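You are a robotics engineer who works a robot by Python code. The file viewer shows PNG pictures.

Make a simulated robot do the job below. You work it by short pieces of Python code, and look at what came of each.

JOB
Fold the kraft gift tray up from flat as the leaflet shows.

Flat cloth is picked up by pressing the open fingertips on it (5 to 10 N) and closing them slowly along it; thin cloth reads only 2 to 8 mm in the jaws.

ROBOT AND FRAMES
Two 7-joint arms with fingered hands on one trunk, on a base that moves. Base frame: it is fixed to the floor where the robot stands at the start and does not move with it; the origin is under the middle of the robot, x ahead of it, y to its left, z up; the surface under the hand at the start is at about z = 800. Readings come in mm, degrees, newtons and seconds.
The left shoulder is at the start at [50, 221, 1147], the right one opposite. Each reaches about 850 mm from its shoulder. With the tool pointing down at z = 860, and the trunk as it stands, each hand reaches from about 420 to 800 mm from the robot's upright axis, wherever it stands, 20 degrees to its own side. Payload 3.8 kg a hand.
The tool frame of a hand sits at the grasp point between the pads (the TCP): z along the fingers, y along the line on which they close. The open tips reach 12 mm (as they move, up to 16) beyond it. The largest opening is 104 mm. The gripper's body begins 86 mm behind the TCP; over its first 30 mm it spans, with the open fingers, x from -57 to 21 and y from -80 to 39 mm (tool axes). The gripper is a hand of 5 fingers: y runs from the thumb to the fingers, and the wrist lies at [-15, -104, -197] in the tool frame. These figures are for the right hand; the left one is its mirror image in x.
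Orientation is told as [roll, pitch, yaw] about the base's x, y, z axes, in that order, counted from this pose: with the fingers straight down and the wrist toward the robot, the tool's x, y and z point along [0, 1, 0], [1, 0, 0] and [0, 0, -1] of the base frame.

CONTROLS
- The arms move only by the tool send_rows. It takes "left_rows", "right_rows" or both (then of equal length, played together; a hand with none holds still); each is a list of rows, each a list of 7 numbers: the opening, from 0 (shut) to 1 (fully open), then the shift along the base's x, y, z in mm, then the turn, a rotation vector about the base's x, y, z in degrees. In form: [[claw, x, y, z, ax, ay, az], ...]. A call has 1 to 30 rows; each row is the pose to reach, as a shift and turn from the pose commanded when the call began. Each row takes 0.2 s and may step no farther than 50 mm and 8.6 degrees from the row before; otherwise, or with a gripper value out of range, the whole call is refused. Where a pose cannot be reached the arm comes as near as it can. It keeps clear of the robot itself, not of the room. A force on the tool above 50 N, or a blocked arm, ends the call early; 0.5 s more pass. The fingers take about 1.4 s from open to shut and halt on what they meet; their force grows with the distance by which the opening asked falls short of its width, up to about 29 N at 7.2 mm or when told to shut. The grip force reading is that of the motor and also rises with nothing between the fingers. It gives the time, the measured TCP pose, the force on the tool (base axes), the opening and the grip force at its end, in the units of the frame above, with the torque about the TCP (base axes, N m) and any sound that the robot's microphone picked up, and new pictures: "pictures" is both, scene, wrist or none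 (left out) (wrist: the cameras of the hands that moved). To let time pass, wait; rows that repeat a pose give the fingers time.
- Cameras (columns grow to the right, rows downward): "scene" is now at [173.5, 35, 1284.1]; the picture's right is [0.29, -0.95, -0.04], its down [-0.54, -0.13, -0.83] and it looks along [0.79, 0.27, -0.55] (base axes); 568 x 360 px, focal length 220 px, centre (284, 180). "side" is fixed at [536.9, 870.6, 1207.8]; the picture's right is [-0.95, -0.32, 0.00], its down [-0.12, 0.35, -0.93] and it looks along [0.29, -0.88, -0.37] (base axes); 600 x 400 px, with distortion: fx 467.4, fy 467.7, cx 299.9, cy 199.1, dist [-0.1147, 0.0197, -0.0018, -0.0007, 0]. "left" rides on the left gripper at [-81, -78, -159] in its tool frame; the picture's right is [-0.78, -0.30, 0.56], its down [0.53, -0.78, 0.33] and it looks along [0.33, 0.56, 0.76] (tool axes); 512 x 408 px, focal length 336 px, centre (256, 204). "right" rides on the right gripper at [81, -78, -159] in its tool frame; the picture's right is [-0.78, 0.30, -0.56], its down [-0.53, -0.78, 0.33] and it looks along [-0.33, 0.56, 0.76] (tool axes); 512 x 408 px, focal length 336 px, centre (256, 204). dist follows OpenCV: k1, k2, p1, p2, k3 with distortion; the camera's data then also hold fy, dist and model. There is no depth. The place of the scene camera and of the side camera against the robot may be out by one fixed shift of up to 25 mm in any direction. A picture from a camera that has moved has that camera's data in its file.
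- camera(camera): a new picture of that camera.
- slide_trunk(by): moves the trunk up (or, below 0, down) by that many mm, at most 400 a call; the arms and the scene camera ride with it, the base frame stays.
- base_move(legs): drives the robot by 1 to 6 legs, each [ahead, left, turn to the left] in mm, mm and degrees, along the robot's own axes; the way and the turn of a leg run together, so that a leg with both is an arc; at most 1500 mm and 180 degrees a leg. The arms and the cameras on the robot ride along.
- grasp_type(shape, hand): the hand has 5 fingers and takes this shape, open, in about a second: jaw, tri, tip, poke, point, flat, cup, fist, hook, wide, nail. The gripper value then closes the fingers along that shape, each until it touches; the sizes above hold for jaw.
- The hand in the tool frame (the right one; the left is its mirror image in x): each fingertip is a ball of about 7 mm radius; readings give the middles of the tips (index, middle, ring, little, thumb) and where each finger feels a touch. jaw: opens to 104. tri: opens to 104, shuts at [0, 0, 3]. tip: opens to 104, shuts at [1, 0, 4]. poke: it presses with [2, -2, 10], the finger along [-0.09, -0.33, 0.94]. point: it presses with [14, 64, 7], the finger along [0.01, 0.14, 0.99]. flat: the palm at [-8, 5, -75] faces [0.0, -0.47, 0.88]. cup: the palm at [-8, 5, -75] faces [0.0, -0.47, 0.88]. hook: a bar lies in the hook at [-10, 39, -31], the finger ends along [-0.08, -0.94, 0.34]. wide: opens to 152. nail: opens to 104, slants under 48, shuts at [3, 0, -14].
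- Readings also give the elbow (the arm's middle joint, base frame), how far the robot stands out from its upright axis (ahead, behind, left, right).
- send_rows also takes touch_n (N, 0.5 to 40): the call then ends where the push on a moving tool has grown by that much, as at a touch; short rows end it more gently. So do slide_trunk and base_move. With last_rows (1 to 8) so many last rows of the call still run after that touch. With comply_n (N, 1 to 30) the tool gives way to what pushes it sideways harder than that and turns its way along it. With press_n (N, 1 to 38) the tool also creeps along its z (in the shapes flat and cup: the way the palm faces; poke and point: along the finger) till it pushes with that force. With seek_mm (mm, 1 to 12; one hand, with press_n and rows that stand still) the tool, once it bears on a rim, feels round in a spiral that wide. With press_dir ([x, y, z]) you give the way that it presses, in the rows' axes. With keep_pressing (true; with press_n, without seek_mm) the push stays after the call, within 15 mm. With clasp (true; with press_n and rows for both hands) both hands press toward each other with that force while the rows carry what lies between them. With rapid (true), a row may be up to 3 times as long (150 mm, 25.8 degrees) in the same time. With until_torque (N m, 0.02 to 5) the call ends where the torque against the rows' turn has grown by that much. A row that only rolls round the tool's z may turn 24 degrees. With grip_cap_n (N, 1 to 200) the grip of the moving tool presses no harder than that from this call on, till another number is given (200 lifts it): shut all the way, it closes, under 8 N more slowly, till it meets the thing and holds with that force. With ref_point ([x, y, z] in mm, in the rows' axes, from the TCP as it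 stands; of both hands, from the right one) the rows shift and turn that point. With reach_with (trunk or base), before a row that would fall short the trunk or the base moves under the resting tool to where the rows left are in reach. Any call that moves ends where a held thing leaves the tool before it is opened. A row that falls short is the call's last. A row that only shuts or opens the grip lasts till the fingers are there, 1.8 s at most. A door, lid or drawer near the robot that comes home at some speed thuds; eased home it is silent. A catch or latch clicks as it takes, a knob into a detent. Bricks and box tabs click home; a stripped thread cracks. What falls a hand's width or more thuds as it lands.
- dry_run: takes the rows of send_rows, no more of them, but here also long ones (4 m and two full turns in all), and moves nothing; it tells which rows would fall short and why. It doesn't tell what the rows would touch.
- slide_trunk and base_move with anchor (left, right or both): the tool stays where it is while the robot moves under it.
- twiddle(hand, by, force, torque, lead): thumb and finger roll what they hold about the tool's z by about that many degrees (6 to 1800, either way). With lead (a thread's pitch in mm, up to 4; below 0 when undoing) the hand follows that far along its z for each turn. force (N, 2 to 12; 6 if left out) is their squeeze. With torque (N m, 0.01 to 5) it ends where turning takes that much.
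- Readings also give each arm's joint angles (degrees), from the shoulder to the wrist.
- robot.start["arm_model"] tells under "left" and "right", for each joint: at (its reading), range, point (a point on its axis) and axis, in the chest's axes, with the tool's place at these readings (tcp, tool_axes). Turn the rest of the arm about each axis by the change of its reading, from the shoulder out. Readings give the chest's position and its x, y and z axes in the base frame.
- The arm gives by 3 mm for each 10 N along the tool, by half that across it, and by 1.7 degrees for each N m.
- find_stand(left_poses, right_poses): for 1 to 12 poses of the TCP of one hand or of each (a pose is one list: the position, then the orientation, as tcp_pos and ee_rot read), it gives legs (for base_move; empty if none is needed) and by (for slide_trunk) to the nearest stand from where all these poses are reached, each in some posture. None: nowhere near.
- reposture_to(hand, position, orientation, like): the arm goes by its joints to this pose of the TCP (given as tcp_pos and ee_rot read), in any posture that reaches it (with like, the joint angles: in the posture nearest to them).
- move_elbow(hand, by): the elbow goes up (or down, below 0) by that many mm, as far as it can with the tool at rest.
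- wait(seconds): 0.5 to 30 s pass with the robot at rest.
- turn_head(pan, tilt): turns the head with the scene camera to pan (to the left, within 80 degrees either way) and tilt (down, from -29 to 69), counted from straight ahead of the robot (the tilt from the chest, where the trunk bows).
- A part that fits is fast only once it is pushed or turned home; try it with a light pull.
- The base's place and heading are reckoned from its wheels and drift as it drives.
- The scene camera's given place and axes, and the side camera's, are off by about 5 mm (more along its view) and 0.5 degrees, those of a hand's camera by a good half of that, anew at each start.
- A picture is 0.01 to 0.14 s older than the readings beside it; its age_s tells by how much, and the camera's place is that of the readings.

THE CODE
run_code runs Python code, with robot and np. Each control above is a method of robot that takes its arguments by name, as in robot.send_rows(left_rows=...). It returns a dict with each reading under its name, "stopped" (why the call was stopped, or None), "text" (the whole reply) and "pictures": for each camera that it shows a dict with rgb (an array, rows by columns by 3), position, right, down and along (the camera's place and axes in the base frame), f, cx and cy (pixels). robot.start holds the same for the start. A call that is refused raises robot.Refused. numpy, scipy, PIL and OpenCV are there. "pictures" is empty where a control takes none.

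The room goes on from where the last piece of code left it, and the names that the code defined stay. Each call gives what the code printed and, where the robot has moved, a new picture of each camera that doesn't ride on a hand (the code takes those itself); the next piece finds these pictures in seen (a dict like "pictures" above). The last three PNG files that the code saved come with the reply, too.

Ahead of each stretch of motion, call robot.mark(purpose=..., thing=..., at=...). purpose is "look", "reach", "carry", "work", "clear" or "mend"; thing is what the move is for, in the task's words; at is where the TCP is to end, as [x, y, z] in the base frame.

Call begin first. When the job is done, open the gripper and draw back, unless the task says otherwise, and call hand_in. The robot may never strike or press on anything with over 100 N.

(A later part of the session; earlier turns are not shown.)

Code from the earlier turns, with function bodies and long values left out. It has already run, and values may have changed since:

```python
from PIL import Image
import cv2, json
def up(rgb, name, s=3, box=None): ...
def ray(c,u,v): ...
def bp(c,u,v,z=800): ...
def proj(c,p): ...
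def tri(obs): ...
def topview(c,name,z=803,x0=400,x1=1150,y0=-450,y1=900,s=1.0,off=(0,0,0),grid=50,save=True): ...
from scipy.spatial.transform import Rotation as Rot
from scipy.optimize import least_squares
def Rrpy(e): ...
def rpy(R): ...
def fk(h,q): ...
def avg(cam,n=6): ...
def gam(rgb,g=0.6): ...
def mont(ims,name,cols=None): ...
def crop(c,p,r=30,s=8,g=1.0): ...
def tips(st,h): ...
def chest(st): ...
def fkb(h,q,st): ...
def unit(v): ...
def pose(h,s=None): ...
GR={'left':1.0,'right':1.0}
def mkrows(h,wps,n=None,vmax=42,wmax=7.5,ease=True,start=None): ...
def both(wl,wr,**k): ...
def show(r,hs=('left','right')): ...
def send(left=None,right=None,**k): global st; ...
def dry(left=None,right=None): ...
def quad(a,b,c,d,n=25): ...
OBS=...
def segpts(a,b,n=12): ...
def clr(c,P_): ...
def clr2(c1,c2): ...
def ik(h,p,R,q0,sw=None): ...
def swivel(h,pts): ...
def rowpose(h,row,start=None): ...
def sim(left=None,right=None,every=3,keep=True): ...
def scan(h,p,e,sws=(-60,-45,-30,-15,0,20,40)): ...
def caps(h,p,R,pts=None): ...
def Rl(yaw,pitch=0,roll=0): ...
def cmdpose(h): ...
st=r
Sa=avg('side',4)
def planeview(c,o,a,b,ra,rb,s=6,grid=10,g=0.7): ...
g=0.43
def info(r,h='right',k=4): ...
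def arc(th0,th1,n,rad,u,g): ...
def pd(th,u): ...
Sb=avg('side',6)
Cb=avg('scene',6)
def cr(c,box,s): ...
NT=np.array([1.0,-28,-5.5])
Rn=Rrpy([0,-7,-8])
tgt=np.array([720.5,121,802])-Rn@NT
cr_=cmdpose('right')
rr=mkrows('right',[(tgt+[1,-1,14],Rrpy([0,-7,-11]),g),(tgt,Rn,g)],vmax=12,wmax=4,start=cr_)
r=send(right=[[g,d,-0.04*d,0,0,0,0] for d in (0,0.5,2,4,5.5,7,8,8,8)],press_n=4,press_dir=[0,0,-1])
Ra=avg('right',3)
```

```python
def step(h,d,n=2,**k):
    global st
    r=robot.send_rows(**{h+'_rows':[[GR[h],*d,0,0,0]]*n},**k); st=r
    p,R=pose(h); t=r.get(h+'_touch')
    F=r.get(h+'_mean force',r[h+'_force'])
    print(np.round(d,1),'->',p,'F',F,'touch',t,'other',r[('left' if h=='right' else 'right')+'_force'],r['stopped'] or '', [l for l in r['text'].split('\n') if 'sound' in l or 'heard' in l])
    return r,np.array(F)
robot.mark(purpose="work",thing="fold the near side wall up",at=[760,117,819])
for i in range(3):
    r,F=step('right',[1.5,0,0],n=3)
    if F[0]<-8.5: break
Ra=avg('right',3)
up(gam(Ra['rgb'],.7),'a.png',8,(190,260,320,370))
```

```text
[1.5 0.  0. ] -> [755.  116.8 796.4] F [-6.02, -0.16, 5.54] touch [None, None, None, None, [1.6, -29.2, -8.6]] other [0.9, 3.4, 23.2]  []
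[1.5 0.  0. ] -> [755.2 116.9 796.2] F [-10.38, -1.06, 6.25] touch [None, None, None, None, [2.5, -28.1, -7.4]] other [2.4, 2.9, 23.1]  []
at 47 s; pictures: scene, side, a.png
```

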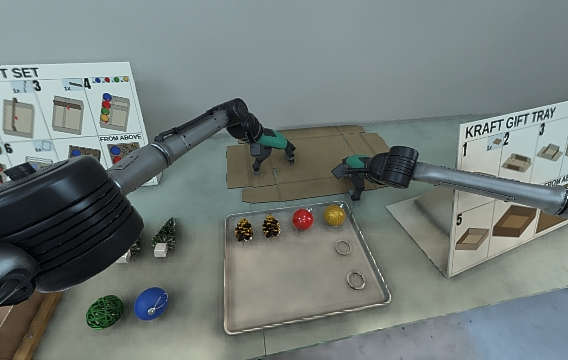

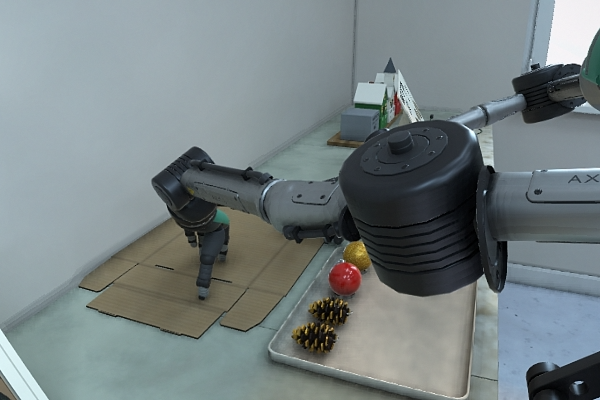

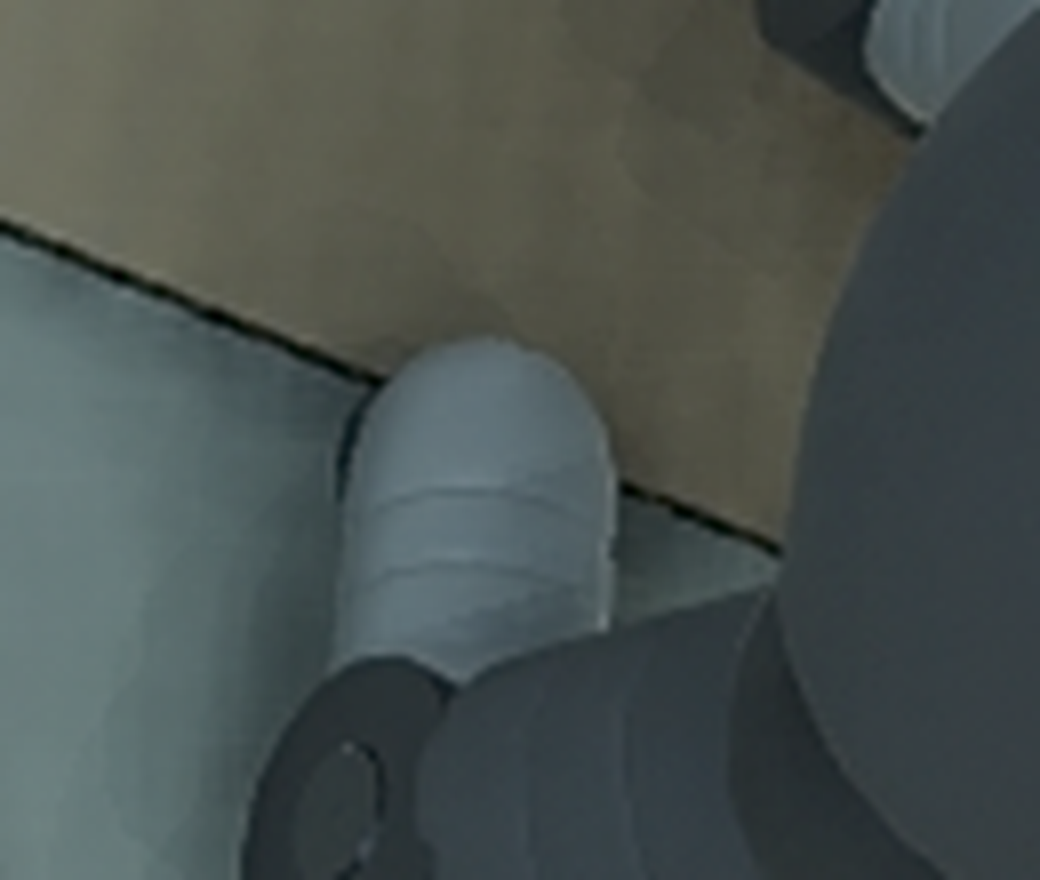

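```python
z0=pose('right')[0][2]; F=np.array([-10.4,0,6.2])
for i in range(6):
    h_=max(0,pose('right')[0][2]-z0); th=np.arcsin(h_/62.5)
    N=-F[0]*np.cos(th)+F[2]*np.sin(th)
    dx=3*np.tan(th+0.02)+np.clip((10-N)/4,-1,1)
    r,F=step('right',[dx,0,3],n=3)
    if F[0]>-2: break
Ra=avg('right',2);La=avg('left',2)
mont([La['rgb'],Ra['rgb']],'a0.png'); up(np.array(Image.open('a0.png')),'a.png',1.6)
```

```text
[-0.  0.  3.] -> [755.  117.2 796.5] F [-10.91, -0.7, 1.04] touch [None, None, None, None, [6.1, -25.9, -7.5]] other [2.2, 1.8, 24.0]  []
[-0.2  0.   3. ] -> [755.1 117.5 799.7] F [-9.75, -0.47, -1.32] touch [None, None, None, None, [5.0, -26.3, -7.5]] other [0.7, 2.1, 25.3]  []
[0.3 0.  3. ] -> [754.5 116.4 803.2] F [-10.04, 0.78, -1.63] touch [None, None, None, None, [4.6, -25.3, -8.3]] other [1.4, 2.4, 25.0]  []
[0.5 0.  3. ] -> [753.7 115.6 804.8] F [-8.17, 0.98, -2.22] touch [None, None, None, None, [2.4, -25.1, -6.6]] other [0.0, 2.6, 25.7]  []
[1. 0. 3.] -> [755.7 116.7 807. ] F [-8.78, 1.36, -2.44] touch [None, None, None, None, [2.8, -25.9, -6.8]] other [0.9, 2.8, 25.8]  []
[1. 0. 3.] -> [761.6 116.2 814.1] F [-0.63, 0.12, 0.08] touch None other [0.3, 1.4, 23.9]  []
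at 55 s; pictures: scene, side, a0.png, a.png
```

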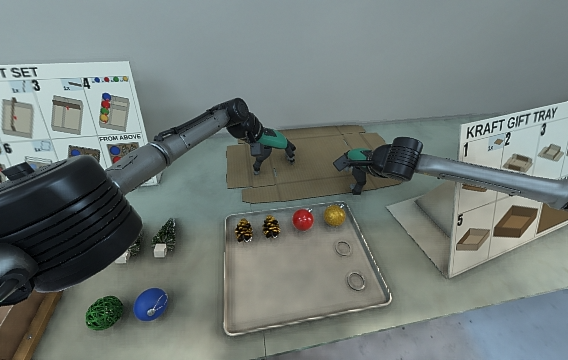

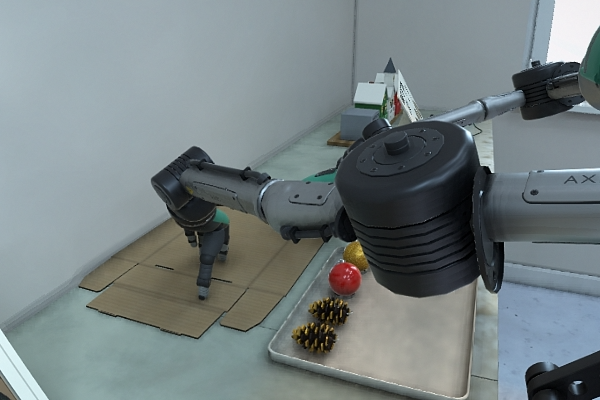

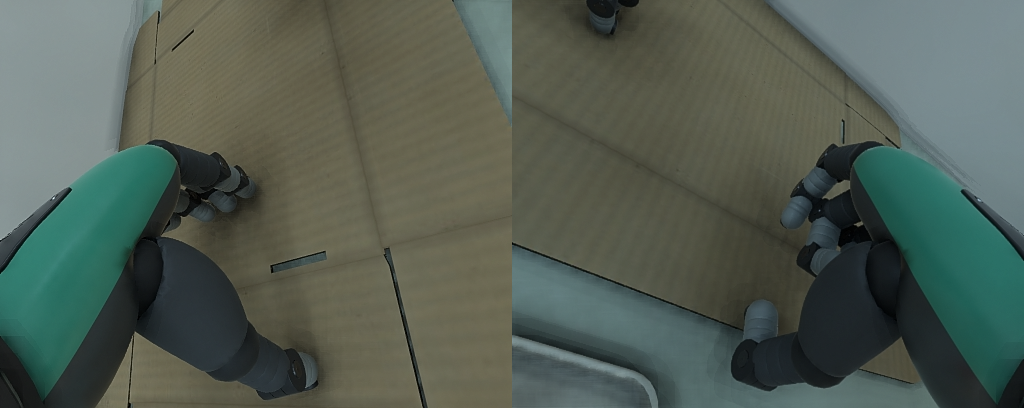

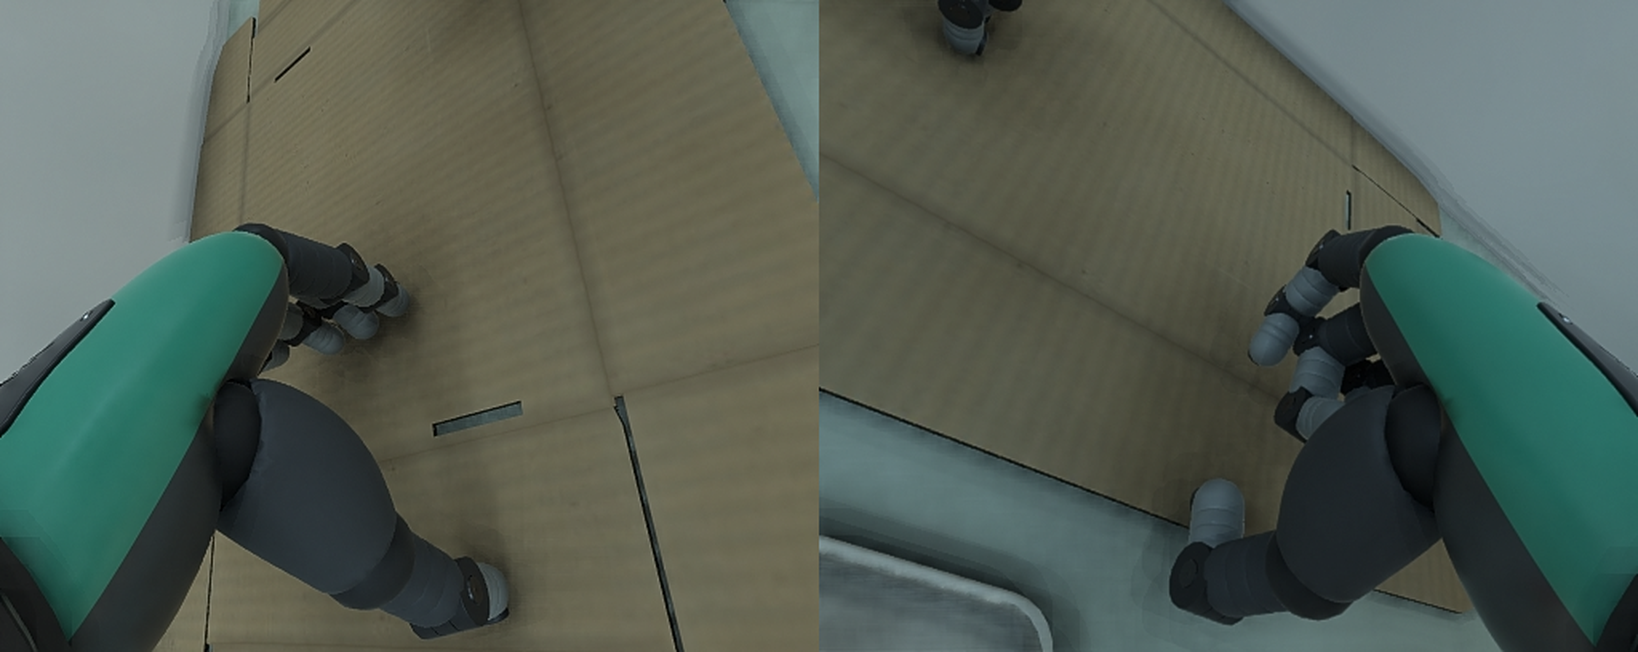

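```python
robot.mark(purpose="mend",thing="hold the floor of the tray blank harder",at=[862,307,812])
r=send(left=[[0.95,0,0,0,0,0,0]]*3,press_n=35,press_dir=[0,0,-1],keep_pressing=True)
Rn=Rrpy([0,-7,-12])
tgt=np.array([722,121,800.5])-Rn@NT
robot.mark(purpose="mend",thing="near side wall: nail at its edge",at=tgt.round().tolist())
rr=mkrows('right',[(tgt+[0,-1,10],Rrpy([0,-7,-11]),g),(tgt,Rn,g)],vmax=9,wmax=4,start=cmdpose('right'))
r=send(right=rr); info(r)
r=send(right=[[g,d,-0.04*d,-1,0,0,0] for d in (0,0,1,3,5,7,8,8,8)],press_n=4,press_dir=[0,0,-1]); info(r)
F=np.array(r['right_mean force'])
for i in range(5):
    if F[0]<-16.5: break
    r,F=step('right',[float(np.clip((18.5+F[0])/3.2,0.7,3)),0,0],n=3)
Ra=avg('right',2)
up(gam(Ra['rgb'],.7),'a.png',2.5)
```

```text
t 55.7 stopped: None
  left [864.2, 305.2, 814.8] [6.3, -1.0, -74.9] F [-2.3, 4.0, 34.1] T [-0.23, -0.18, -0.04] w 89.5 ff 0.0 elb [547.7, 556.7, 1071.8]
  right [759.8, 114.2, 815.0] [-0.2, -7.0, -8.0] F [-0.4, 0.2, 0.1] T [-0.03, 0.03, -0.03] w 45.0 ff 0.1 elb [373.9, -66.1, 1073.2]
   > left_mean force: [-1.74, 3.81, 30.98]
   > left_still pressing with: 35
   > left_touch: [-, [6.6, 57.6, 12.0], -, -, [-3.2, -63.1, 7.6]]
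   > right_mean force: [-0.21, -0.08, 0.17]
   > left joints allow a turn about the tool's z of: [0.0, 0.0]
   > stops so far: 1
t 57.5 stopped: None
  left [864.5, 305.5, 814.8] [6.3, -0.9, -74.9] F [-3.4, 6.1, 33.4] T [-0.39, -0.24, -0.04] w 89.5 ff 0.1 elb [547.7, 556.7, 1071.8]
  right [748.0, 113.2, 800.5] [-0.1, -6.8, -11.6] F [0.2, 0.7, 0.5] T [0.0, -0.02, 0.01] w 45.0 ff 0.0 elb [371.4, -66.6, 1070.6]
   > left_still pressing with: 35
   > left_touch: [-, [6.9, 58.1, 11.4], -, -, [-4.2, -62.3, 8.1]]
   > right joints allow a turn about the tool's z of: [310.0, -40.0]
   > stops so far: 1
  tip [717.  120.  811.4] tool [0.4, -30.2, -14.6] touch None
t 59.8 stopped: None
  left [864.3, 306.6, 814.2] [6.5, -1.1, -74.8] F [-2.2, 5.1, 34.2] T [-0.3, -0.19, -0.01] w 90.6 ff 0.0 elb [544.2, 556.3, 1072.4]
  right [754.3, 113.9, 796.8] [-0.1, -6.7, -11.6] F [-3.6, 0.5, 4.1] T [0.03, 0.09, 0.05] w 44.5 ff 0.0 elb [375.4, -64.4, 1063.9]
   > left_mean force: [-1.26, 5.17, 33.79]
   > left_still pressing with: 35
   > left_touch: [[-7.5, 56.1, 9.7], [7.4, 58.8, 11.9], -, -, [-4.0, -61.5, 8.5]]
   > right_mean force: [-4.39, 0.23, 4.37]
   > right_touch: [-, -, -, -, [2.9, -29.1, -6.8]]
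   > right joints allow a turn about the tool's z of: [320.0, -40.0]
   > stops so far: 1
  tip [722.9 121.2 806.2] tool [0.8, -30.9, -13.1] touch [None, None, None, None, [2.9, -29.1, -6.8]]
  touch 4 [725.8 122.7 800.2] rel [ 2.9  1.5 -6.1]
[3. 0. 0.] -> [755.5 113.5 797.4] F [-10.82, -0.25, 6.94] touch [None, None, None, None, [2.2, -28.8, -6.7]] other [-0.6, 4.5, 33.5]  []
[2.4 0.  0. ] -> [755.1 113.3 797.4] F [-16.97, -1.83, 6.21] touch [None, None, None, None, [3.7, -28.5, -6.9]] other [-0.7, 4.0, 34.0]  []
at 62 s; pictures: scene, side, a.png
```

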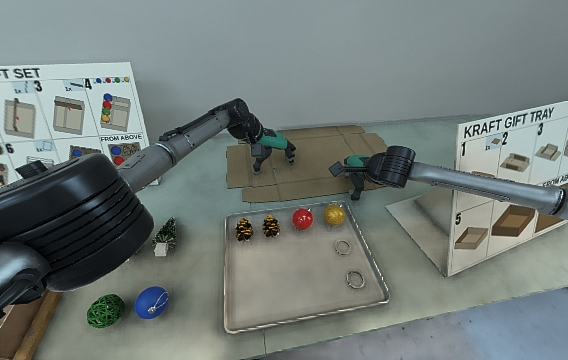

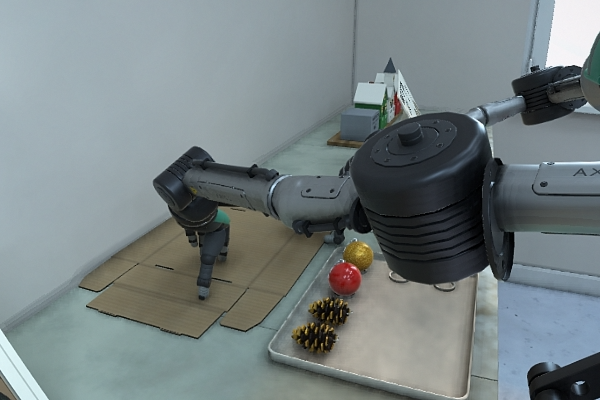

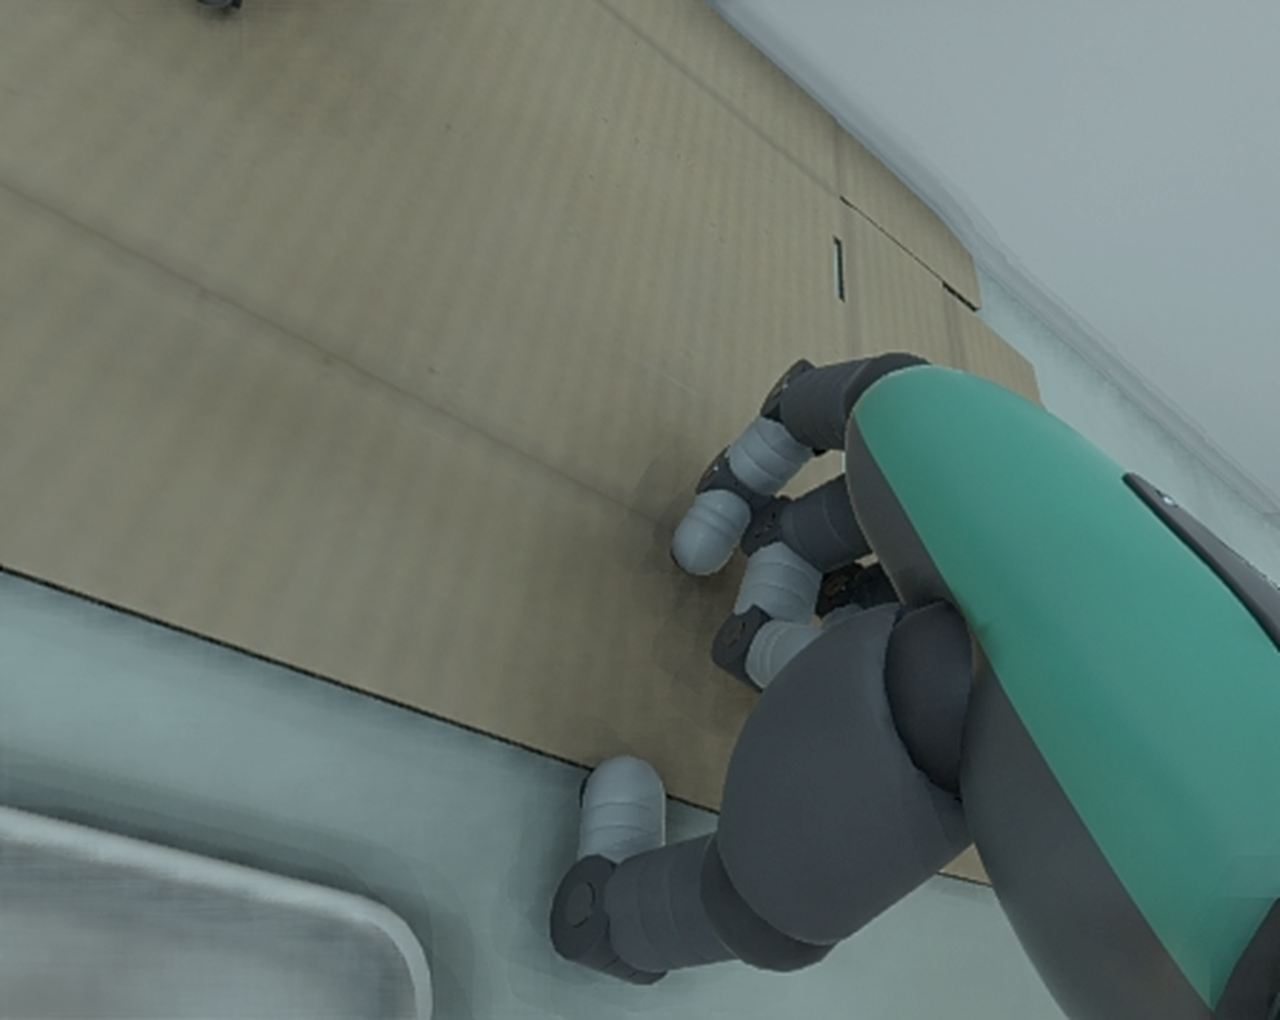

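```python
def arcf(h,th0,th1,f0,u,N=19,Ft=lambda t:min(0.9+0.3*t,7),rad=62.5,n=5,cx=0.38,cz=0.5):
    rows=[];a0=np.radians(th0)
    for k,th in enumerate(np.linspace(th0,th1,n+1)[1:]):
        a=np.radians(th);F_=Ft(th)
        fx=N*np.cos(a)+F_*np.sin(a); fz=-N*np.sin(a)+F_*np.cos(a)
        d=np.array(u)*(rad*(np.cos(a0)-np.cos(a))+cx*(fx-f0[0]))+np.array([0,0,rad*(np.sin(a)-np.sin(a0))+cz*(fz-f0[1])])
        rows.append([GR[h],*d.round(2),0,0,0])
    return rows
def flap(h,p0,u,r,rad=62.5):
    p=pose(h,r)[0]-p0; F=-np.array(r.get(h+'_mean force',r[h+'_force'])); fx=F@u; fz=F[2]
    th=np.degrees(np.arctan2(p[2],rad-p@u)); a=np.radians(th)
    print(f'  theta {th:.1f} radius {np.hypot(p[2],rad-p@u):.1f} N {fx*np.cos(a)-fz*np.sin(a):.1f} Ft {fx*np.sin(a)+fz*np.cos(a):.1f}',r.get(h+'_touch'),r[('left' if h=='right' else 'right')+'_force'])
    return th,(fx,fz)
U=unit([1,-0.035,0]); p0=pose('right')[0]; th=0; f0=(17,-6.2)
robot.mark(purpose="work",thing="fold the near side wall up",at=[786,112,851])
for t1 in (17,28,42):
    rows=arcf('right',th,t1,f0,U,n=4); rows+= [rows[-1]]*2
    st=r=robot.send_rows(right_rows=rows); th,f0=flap('right',p0,U,r)
    if np.hypot(*f0)<4: break
show(r)
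Ra=avg('right',2);La=avg('left',2)
mont([La['rgb'],Ra['rgb']],'a0.png'); up(np.array(Image.open('a0.png')),'a.png',1.6)
```

```text
theta 14.3 radius 64.0 N 19.5 Ft 5.8 [None, None, None, None, [7.1, -26.5, -7.1]] [-0.4, 3.6, 34.1]
  theta 31.4 radius 62.6 N 22.8 Ft 5.0 [None, None, None, None, [1.7, -24.6, -8.3]] [1.8, 2.4, 35.1]
  theta 41.6 radius 64.2 N 14.1 Ft 6.0 [None, None, None, None, [-1.7, -25.4, -6.4]] [1.2, 3.3, 35.6]
t 66.5 stopped: None
  left [862.0, 304.9, 813.2] [6.6, -1.0, -74.7] F [1.2, 3.3, 35.6] T [-0.1, -0.18, 0.13] w 91.6 ff 0.0 elb [544.2, 546.9, 1072.1]
  right [769.6, 114.0, 840.0] [-0.2, -6.6, -11.4] F [-13.6, 0.1, 5.7] T [0.03, 0.06, 0.02] w 44.9 ff 0.1 elb [382.9, -62.5, 1074.4]
   > left_mean force: [0.82, 2.18, 36.03]
   > left_still pressing with: 35
   > left_touch: [-, [6.7, 58.7, 11.0], -, -, [-4.1, -63.9, 8.2]]
   > right_mean force: [-14.45, 0.57, 4.87]
   > right_touch: [-, -, -, -, [-1.7, -25.4, -6.4]]
   > right joints allow a turn about the tool's z of: [310.0, -30.0]
   > stops so far: 1
at 67 s; pictures: scene, side, a0.png, a.png
```

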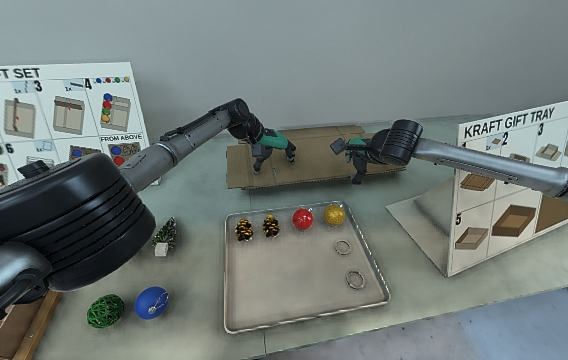

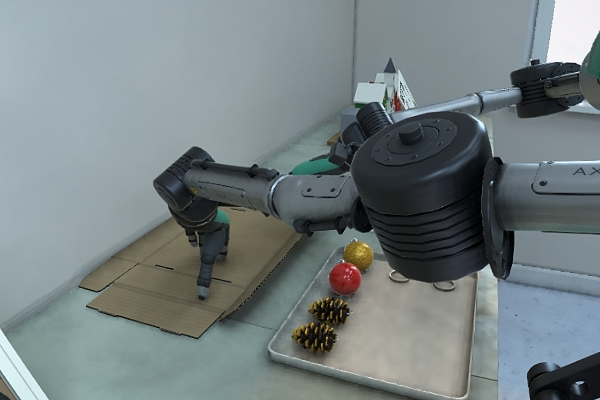

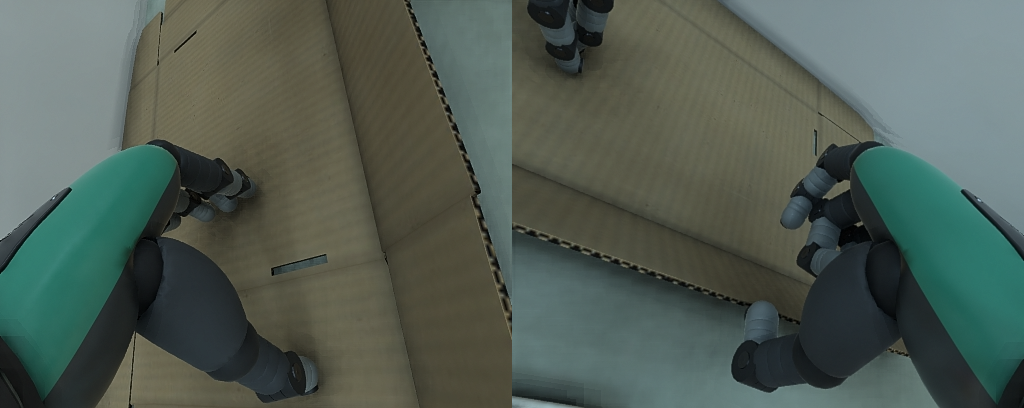

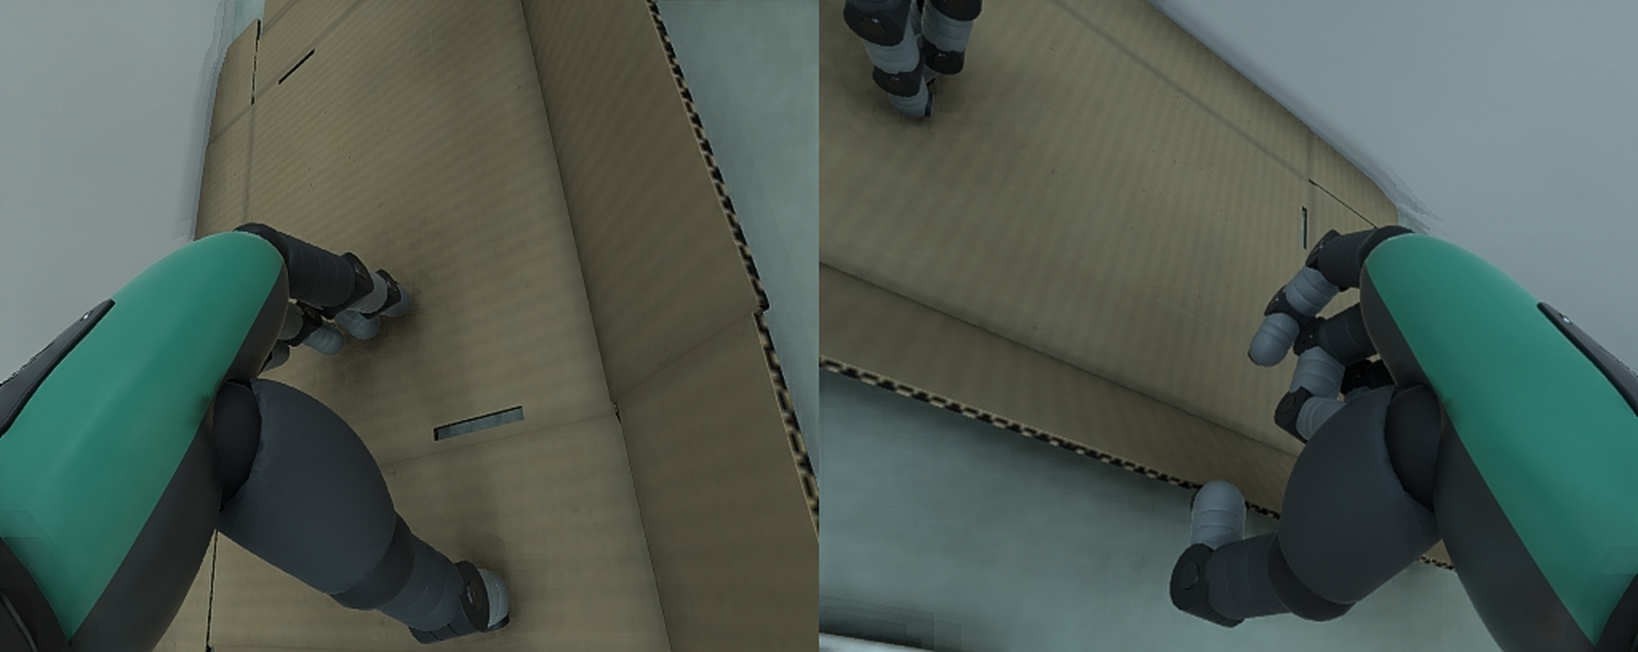

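```python
def addyaw(rows,dy):
    n=len(rows); return [r_[:4]+[0,0,round(dy*(k+1)/n,2)] for k,r_ in enumerate(rows)]
NTc=np.array([1.0,-26,-7])
def npt(r): p,R=pose('right',r); return p+R@NTc
n0=p0+Rrpy([-0.1,-6.7,-11.6])@NTc
def flap2(r,n0,u,rad=62.5,h='right',pt=None):
    p=(npt(r) if pt is None else pt)-n0; F=-np.array(r.get(h+'_mean force',r[h+'_force'])); fx=F@u; fz=F[2]
    th=np.degrees(np.arctan2(p[2],rad-p@u)); a=np.radians(th)
    print(f'  theta {th:.1f} radius {np.hypot(p[2],rad-p@u):.1f} N {fx*np.cos(a)-fz*np.sin(a):.1f} Ft {fx*np.sin(a)+fz*np.cos(a):.1f}',r.get(h+'_touch'),r[('left' if h=='right' else 'right')+'_force'],r[h+'_elbow'])
    return th,(fx,fz)
def clear_now():
    cs={h:caps(h,*fkb(h,st[h+'_joint angles'],st)) for h in ('left','right')}
    print('  clear',clr(cs['right'],OBS['leaf']),clr(cs['left'],OBS['leaf2']),clr2(cs['left'],cs['right']))
clear_now(); scan('right',(832,103,857),(0,-7,-30))
robot.mark(purpose="work",thing="fold the near side wall up",at=[832,103,857])
for t1,dy in ((64,-7),(86,-7),(107,-6)):
    rows=addyaw(arcf('right',th,t1,f0,U,N=16,Ft=lambda t:6,n=4),dy); rows+= [rows[-1]]*2
    st=r=robot.send_rows(right_rows=rows,ref_point=(pose('right')[1]@NTc).round(1).tolist()); th,f0=flap2(r,n0,U); clear_now()
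    if np.hypot(*f0)<4: break
show(r)
Ra=avg('right',2);La=avg('left',2)
mont([La['rgb'],Ra['rgb']],'a0.png'); up(np.array(Image.open('a0.png')),'a.png',1.6)
```

```text
clear (19, 'fore2') (203, 'wrist') (104, 'cam', 'cam')
right (832, 103, 857) (0, -7, -30) -60:14 -45:14 -30:9 -15:4 0:6 20:15 40:40 [  61.   55.  -61.   96. -152.   74. -107.]
  theta 66.1 radius 62.3 N 12.6 Ft 4.4 [None, None, None, None, [-2.7, -24.3, -6.8]] [0.3, 2.2, 36.6] [403.2, -52.9, 1063.6]
  clear (20, 'fore2') (202, 'wrist') (94, 'cam', 'cam')
  theta 86.8 radius 62.5 N 13.4 Ft 4.6 [None, None, None, None, [-2.0, -24.3, -7.7]] [0.6, 0.2, 36.1] [421.8, -37.6, 1058.3]
  clear (16, 'fore') (203, 'wrist') (90, 'cam', 'cam')
  theta 107.7 radius 61.4 N 13.0 Ft 4.0 [None, None, None, None, [-1.9, -23.9, -8.3]] [-1.8, 3.3, 35.6] [442.2, -25.5, 1048.8]
  clear (2, 'fore') (204, 'wrist') (91, 'flange', 'cam')
t 71.4 stopped: None
  left [862.1, 304.7, 813.3] [6.6, -1.2, -74.9] F [-1.8, 3.3, 35.6] T [-0.37, -0.26, -0.03] w 89.9 ff 0.0 elb [546.6, 551.4, 1073.3]
  right [832.5, 103.2, 855.9] [0.1, -6.8, -31.6] F [1.2, -1.3, 12.5] T [0.16, 0.28, 0.03] w 44.6 ff 0.1 elb [442.2, -25.5, 1048.8]
   > left_mean force: [-0.35, 1.92, 35.47]
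   > left_still pressing with: 35
   > left_touch: [-, [6.8, 59.2, 11.5], -, -, [-4.1, -63.6, 7.5]]
   > right_mean force: [0.1, -0.55, 13.57]
   > right_touch: [-, -, -, -, [-1.9, -23.9, -8.3]]
   > right joints allow a turn about the tool's z of: [110.0, -50.0]
   > stops so far: 1
at 72 s; pictures: scene, side, a0.png, a.png
```

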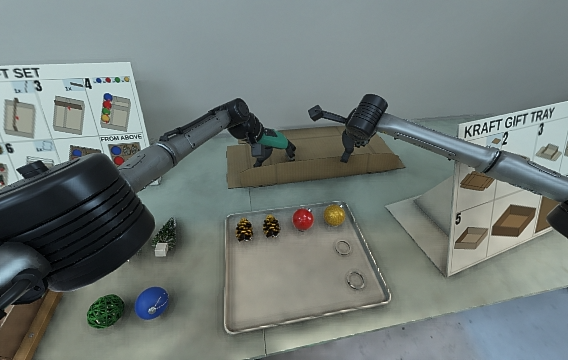

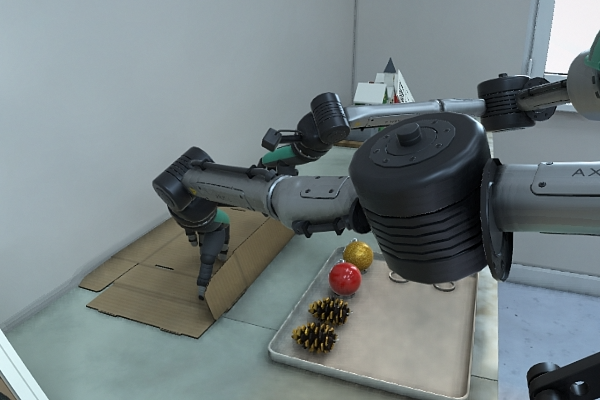

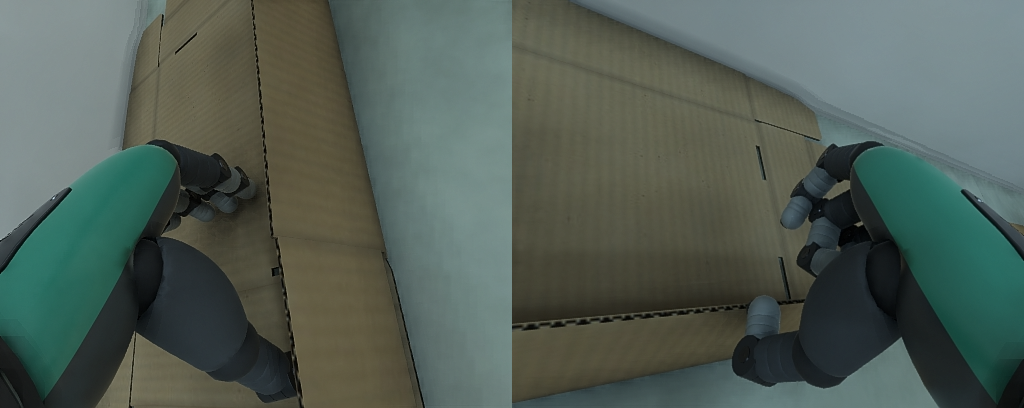

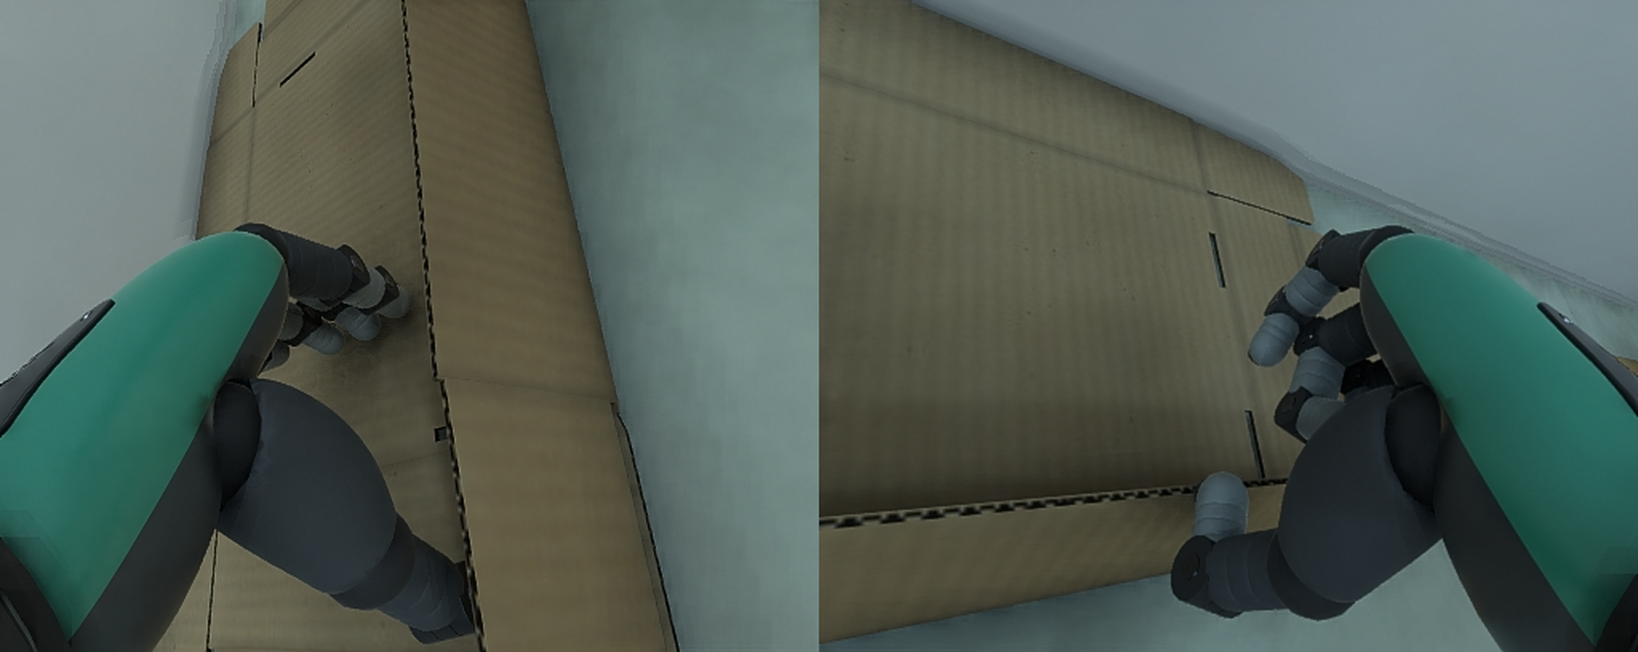

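```python
robot.mark(purpose="clear",thing="near side wall",at=[795,165,880])
cr_=cmdpose('right'); p=pose('right')[0]
rr=mkrows('right',[(p+[-10,0,3],None,g),(p+[-22,8,14],Rrpy([0,-6,-27]),0.5),((795,165,882),Rrpy([0,-3,-12]),0.9)],vmax=16,wmax=5,start=cr_)
r=send(right=rr); clear_now()
Ra=avg('right',2);La=avg('left',2);Cb=avg('scene',2)
mont([La['rgb'],Ra['rgb']],'a0.png'); up(np.array(Image.open('a0.png')),'a.png',1.6)
print(bp(Cb,452,277,807))
```

```text
t 74.7 stopped: None
  left [862.4, 304.9, 813.4] [6.4, -1.2, -75.0] F [-4.0, 3.2, 36.0] T [-0.29, -0.2, -0.07] w 90.5 ff 0.0 elb [543.6, 551.3, 1074.2]
  right [795.5, 166.2, 880.1] [-0.1, -3.2, -12.2] F [-0.1, -0.4, -0.1] T [-0.02, 0.03, 0.03] w 93.4 ff 0.1 elb [428.8, -36.1, 1061.2]
   > left_still pressing with: 35
   > left_touch: [-, [6.7, 59.5, 12.0], -, -, [-5.4, -63.6, 7.9]]
   > right joints allow a turn about the tool's z of: [310.0, -40.0]
   > stops so far: 1
  clear (30, 'fore') (202, 'wrist') (68, 'cam', 'cam')
[471.9   0.6 807. ]
at 75 s; pictures: scene, side, a0.png, a.png
```

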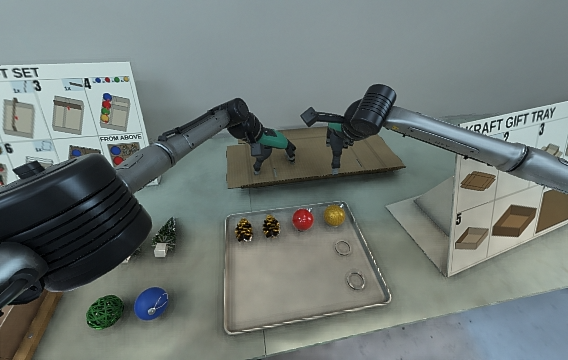

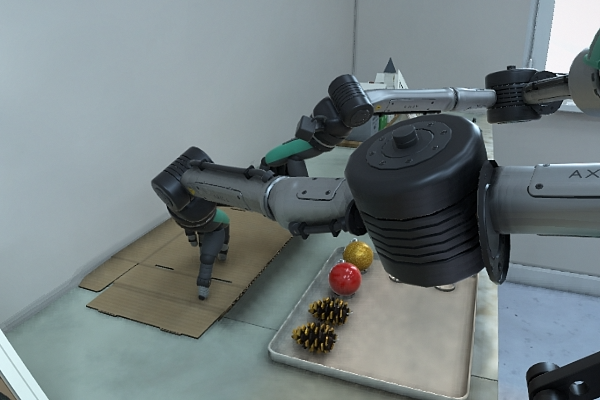

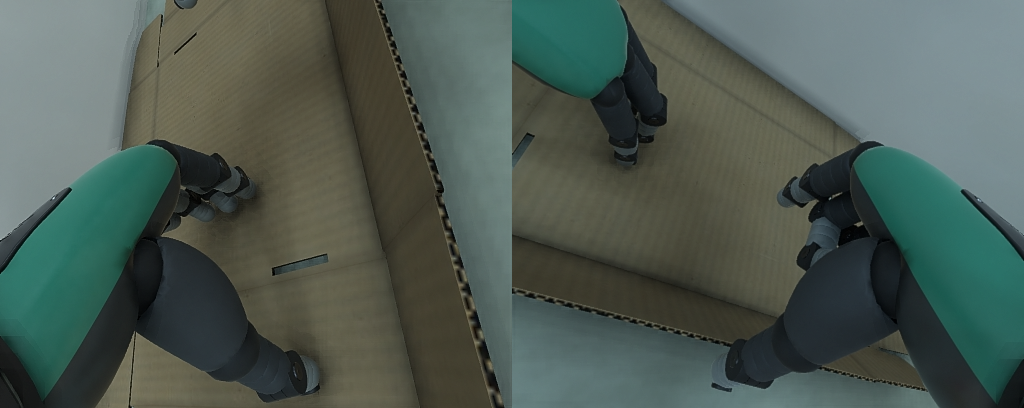

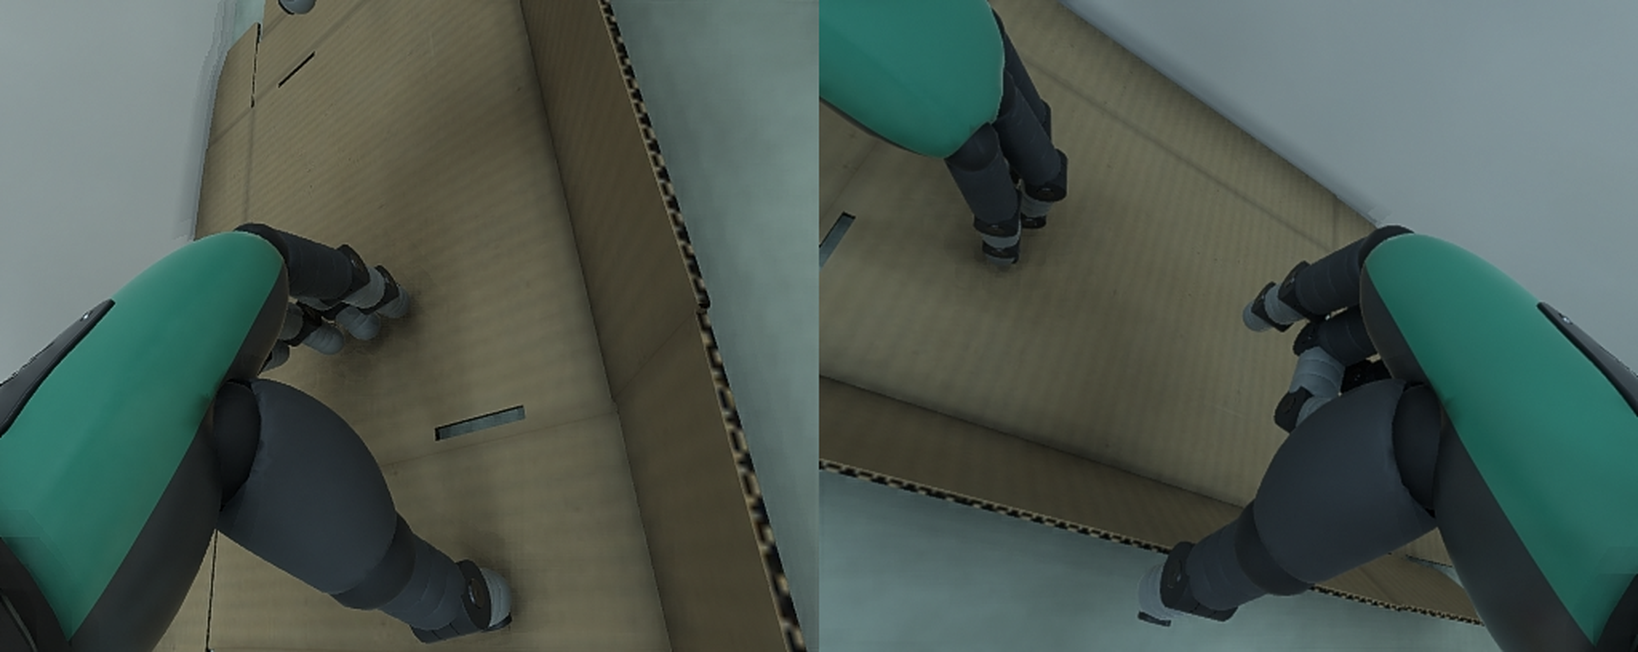

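```python
# blank model: u across (+x), v along (+y)
DM=dict(W=207,Lb=281,H=62.5,Ho=63,Sp=6.5,Hi=60,E=96)
def Rax(ax,deg): return Rot.from_rotvec(np.array(ax,float)*np.radians(deg)).as_matrix()
def blank(B):
    W,Lb,H,Ho,Sp,Hi,E=[DM[k] for k in ('W','Lb','H','Ho','Sp','Hi','E')]
    Rz=Rax([0,0,1],B['yaw']); c=np.array([B['x'],B['y'],B.get('z',801.5)]); out={}
    T=lambda P_:np.array(P_,float)@Rz.T+c
    out['base']=T([[-W/2,-Lb/2,0],[W/2,-Lb/2,0],[W/2,Lb/2,0],[-W/2,Lb/2,0]])
    for su in (-1,1):
        for sv in (-1,1): out[f'slot{su}{sv}']=T([[su*36,sv*(Lb/2-4.5),0],[su*72.5,sv*(Lb/2-4.5),0],[su*72.5,sv*(Lb/2-9),0],[su*36,sv*(Lb/2-9),0]])
    for nm,su in (('N',-1),('F',1)):
        a=np.radians(B.get(nm,0)); d=np.array([su*np.cos(a),0,np.sin(a)]); nrm=np.array([-su*np.sin(a),0,np.cos(a)]); o=np.array([su*W/2,0,0]); ev=np.array([0,1.,0]); l=Lb/2-2
        out[nm]=T([o-l*ev,o+l*ev,o+l*ev+H*d,o-l*ev+H*d])
        for e,sv in (('L',1),('R',-1)):
            b=np.radians(B.get(nm+e,0)); t=sv*ev*np.cos(b)+nrm*np.sin(b); oo=o+sv*l*ev
            out[nm+e]=T([oo+3*d,oo+3*d+(E-4)*t,oo+7*d+E*t,oo+44*d+E*t,oo+54*d+(E-22)*t,oo+(H-2)*d])
    for e,sv in (('L',1),('R',-1)):
        o=np.array([0,sv*Lb/2,0.]); a=0; eu=np.array([1.,0,0])
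        for k,ln,w0,w1 in (('1',Ho,W/2+1,W/2+1),('2',Sp,W/2-3,W/2-3),('3',Hi,W/2-3.5,W/2-6)):
            a+=np.radians(B.get(e+k,0)); o2=o+ln*np.array([0,sv*np.cos(a),np.sin(a)])
            out[e+k]=T([o-w0*eu,o+w0*eu,o2+w1*eu,o2-w1*eu]); o=o2
    return out
def overlay(c,B,s=2,g=0.8,box=None,keys=None):
    im=np.array(Image.fromarray(gam(c['rgb'],g)).resize((int(c['rgb'].shape[1]*s),int(c['rgb'].shape[0]*s)),Image.LANCZOS)); ov=im.copy()
    for k,Pp in blank(B).items():
        if keys and k not in keys: continue
        for i in range(len(Pp)):
            seg=segpts(Pp[i],Pp[(i+1)%len(Pp)],12); seg=seg[(seg-c['position'])@c['along']>40]
            if len(seg)<2: continue
            uv=proj(c,seg)*s
            cv2.polylines(ov,[np.round((uv-0.5)*16).astype(np.int32)],False,(255,40,40) if k[0] in 'NF' else (40,255,255),1,cv2.LINE_AA,4)
    im=cv2.addWeighted(im,0.35,ov,0.65,0)
    if box: im=im[int(box[1]*s):int(box[3]*s),int(box[0]*s):int(box[2]*s)]
    return im
def fitB(B,obs,free):
    "obs: (cam,panel,corner,u,v) or (cam,panel,(i,j),u,v) for a point on an edge"
    def res(x):
        b=dict(B); b.update(zip(free,x)); M=blank(b); out=[]
        for c,k,i,u,v in obs:
            if isinstance(i,tuple):
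                d=ray(c,u,v); n=unit(np.cross(M[k][i[0]]-c['position'],M[k][i[1]]-c['position'])); out.append(c['f']*(d@n))
            else: out+=list(proj(c,M[k][i])[0]-[u,v])
        return np.array(out)
    s=least_squares(res,[B.get(k,0) for k in free],loss='soft_l1'); b=dict(B); b.update(zip(free,map(lambda v:round(float(v),1),s.x))); print(b,'res',s.fun); return b
B=dict(x=895,y=169,yaw=-2,N=55)
k=1.6
obs=[(La,'N',2,701/k,305/k),(La,'N',(2,3),610/k,2/k),(La,'base',3,615/k,400/k),(La,'base',(0,3),521/k,2/k),
     (Ra,'N',(2,3),(822-819)/k,466/k),(Ra,'N',(2,3),(1160-819)/k,549/k),(Ra,'base',(0,3),(822-819)/k,377/k),(Ra,'base',(0,3),(1240-819)/k,503/k)]
B=fitB(B,obs,['x','y','yaw','N'])
mont([overlay(La,B,1.6),overlay(Ra,B,1.6)],'a.png')
Image.fromarray(overlay(Cb,B,5,box=(200,100,440,240))).save('b.png')
```

```text
{'x': 896.8, 'y': 171.9, 'yaw': -1.5, 'N': 53.5} res [-0.2 -0.6  5.4 -0.6  4.8 -2.2 -2.4 -0.6  2.6  1.9]
at 75 s; pictures: a.png, b.png
```

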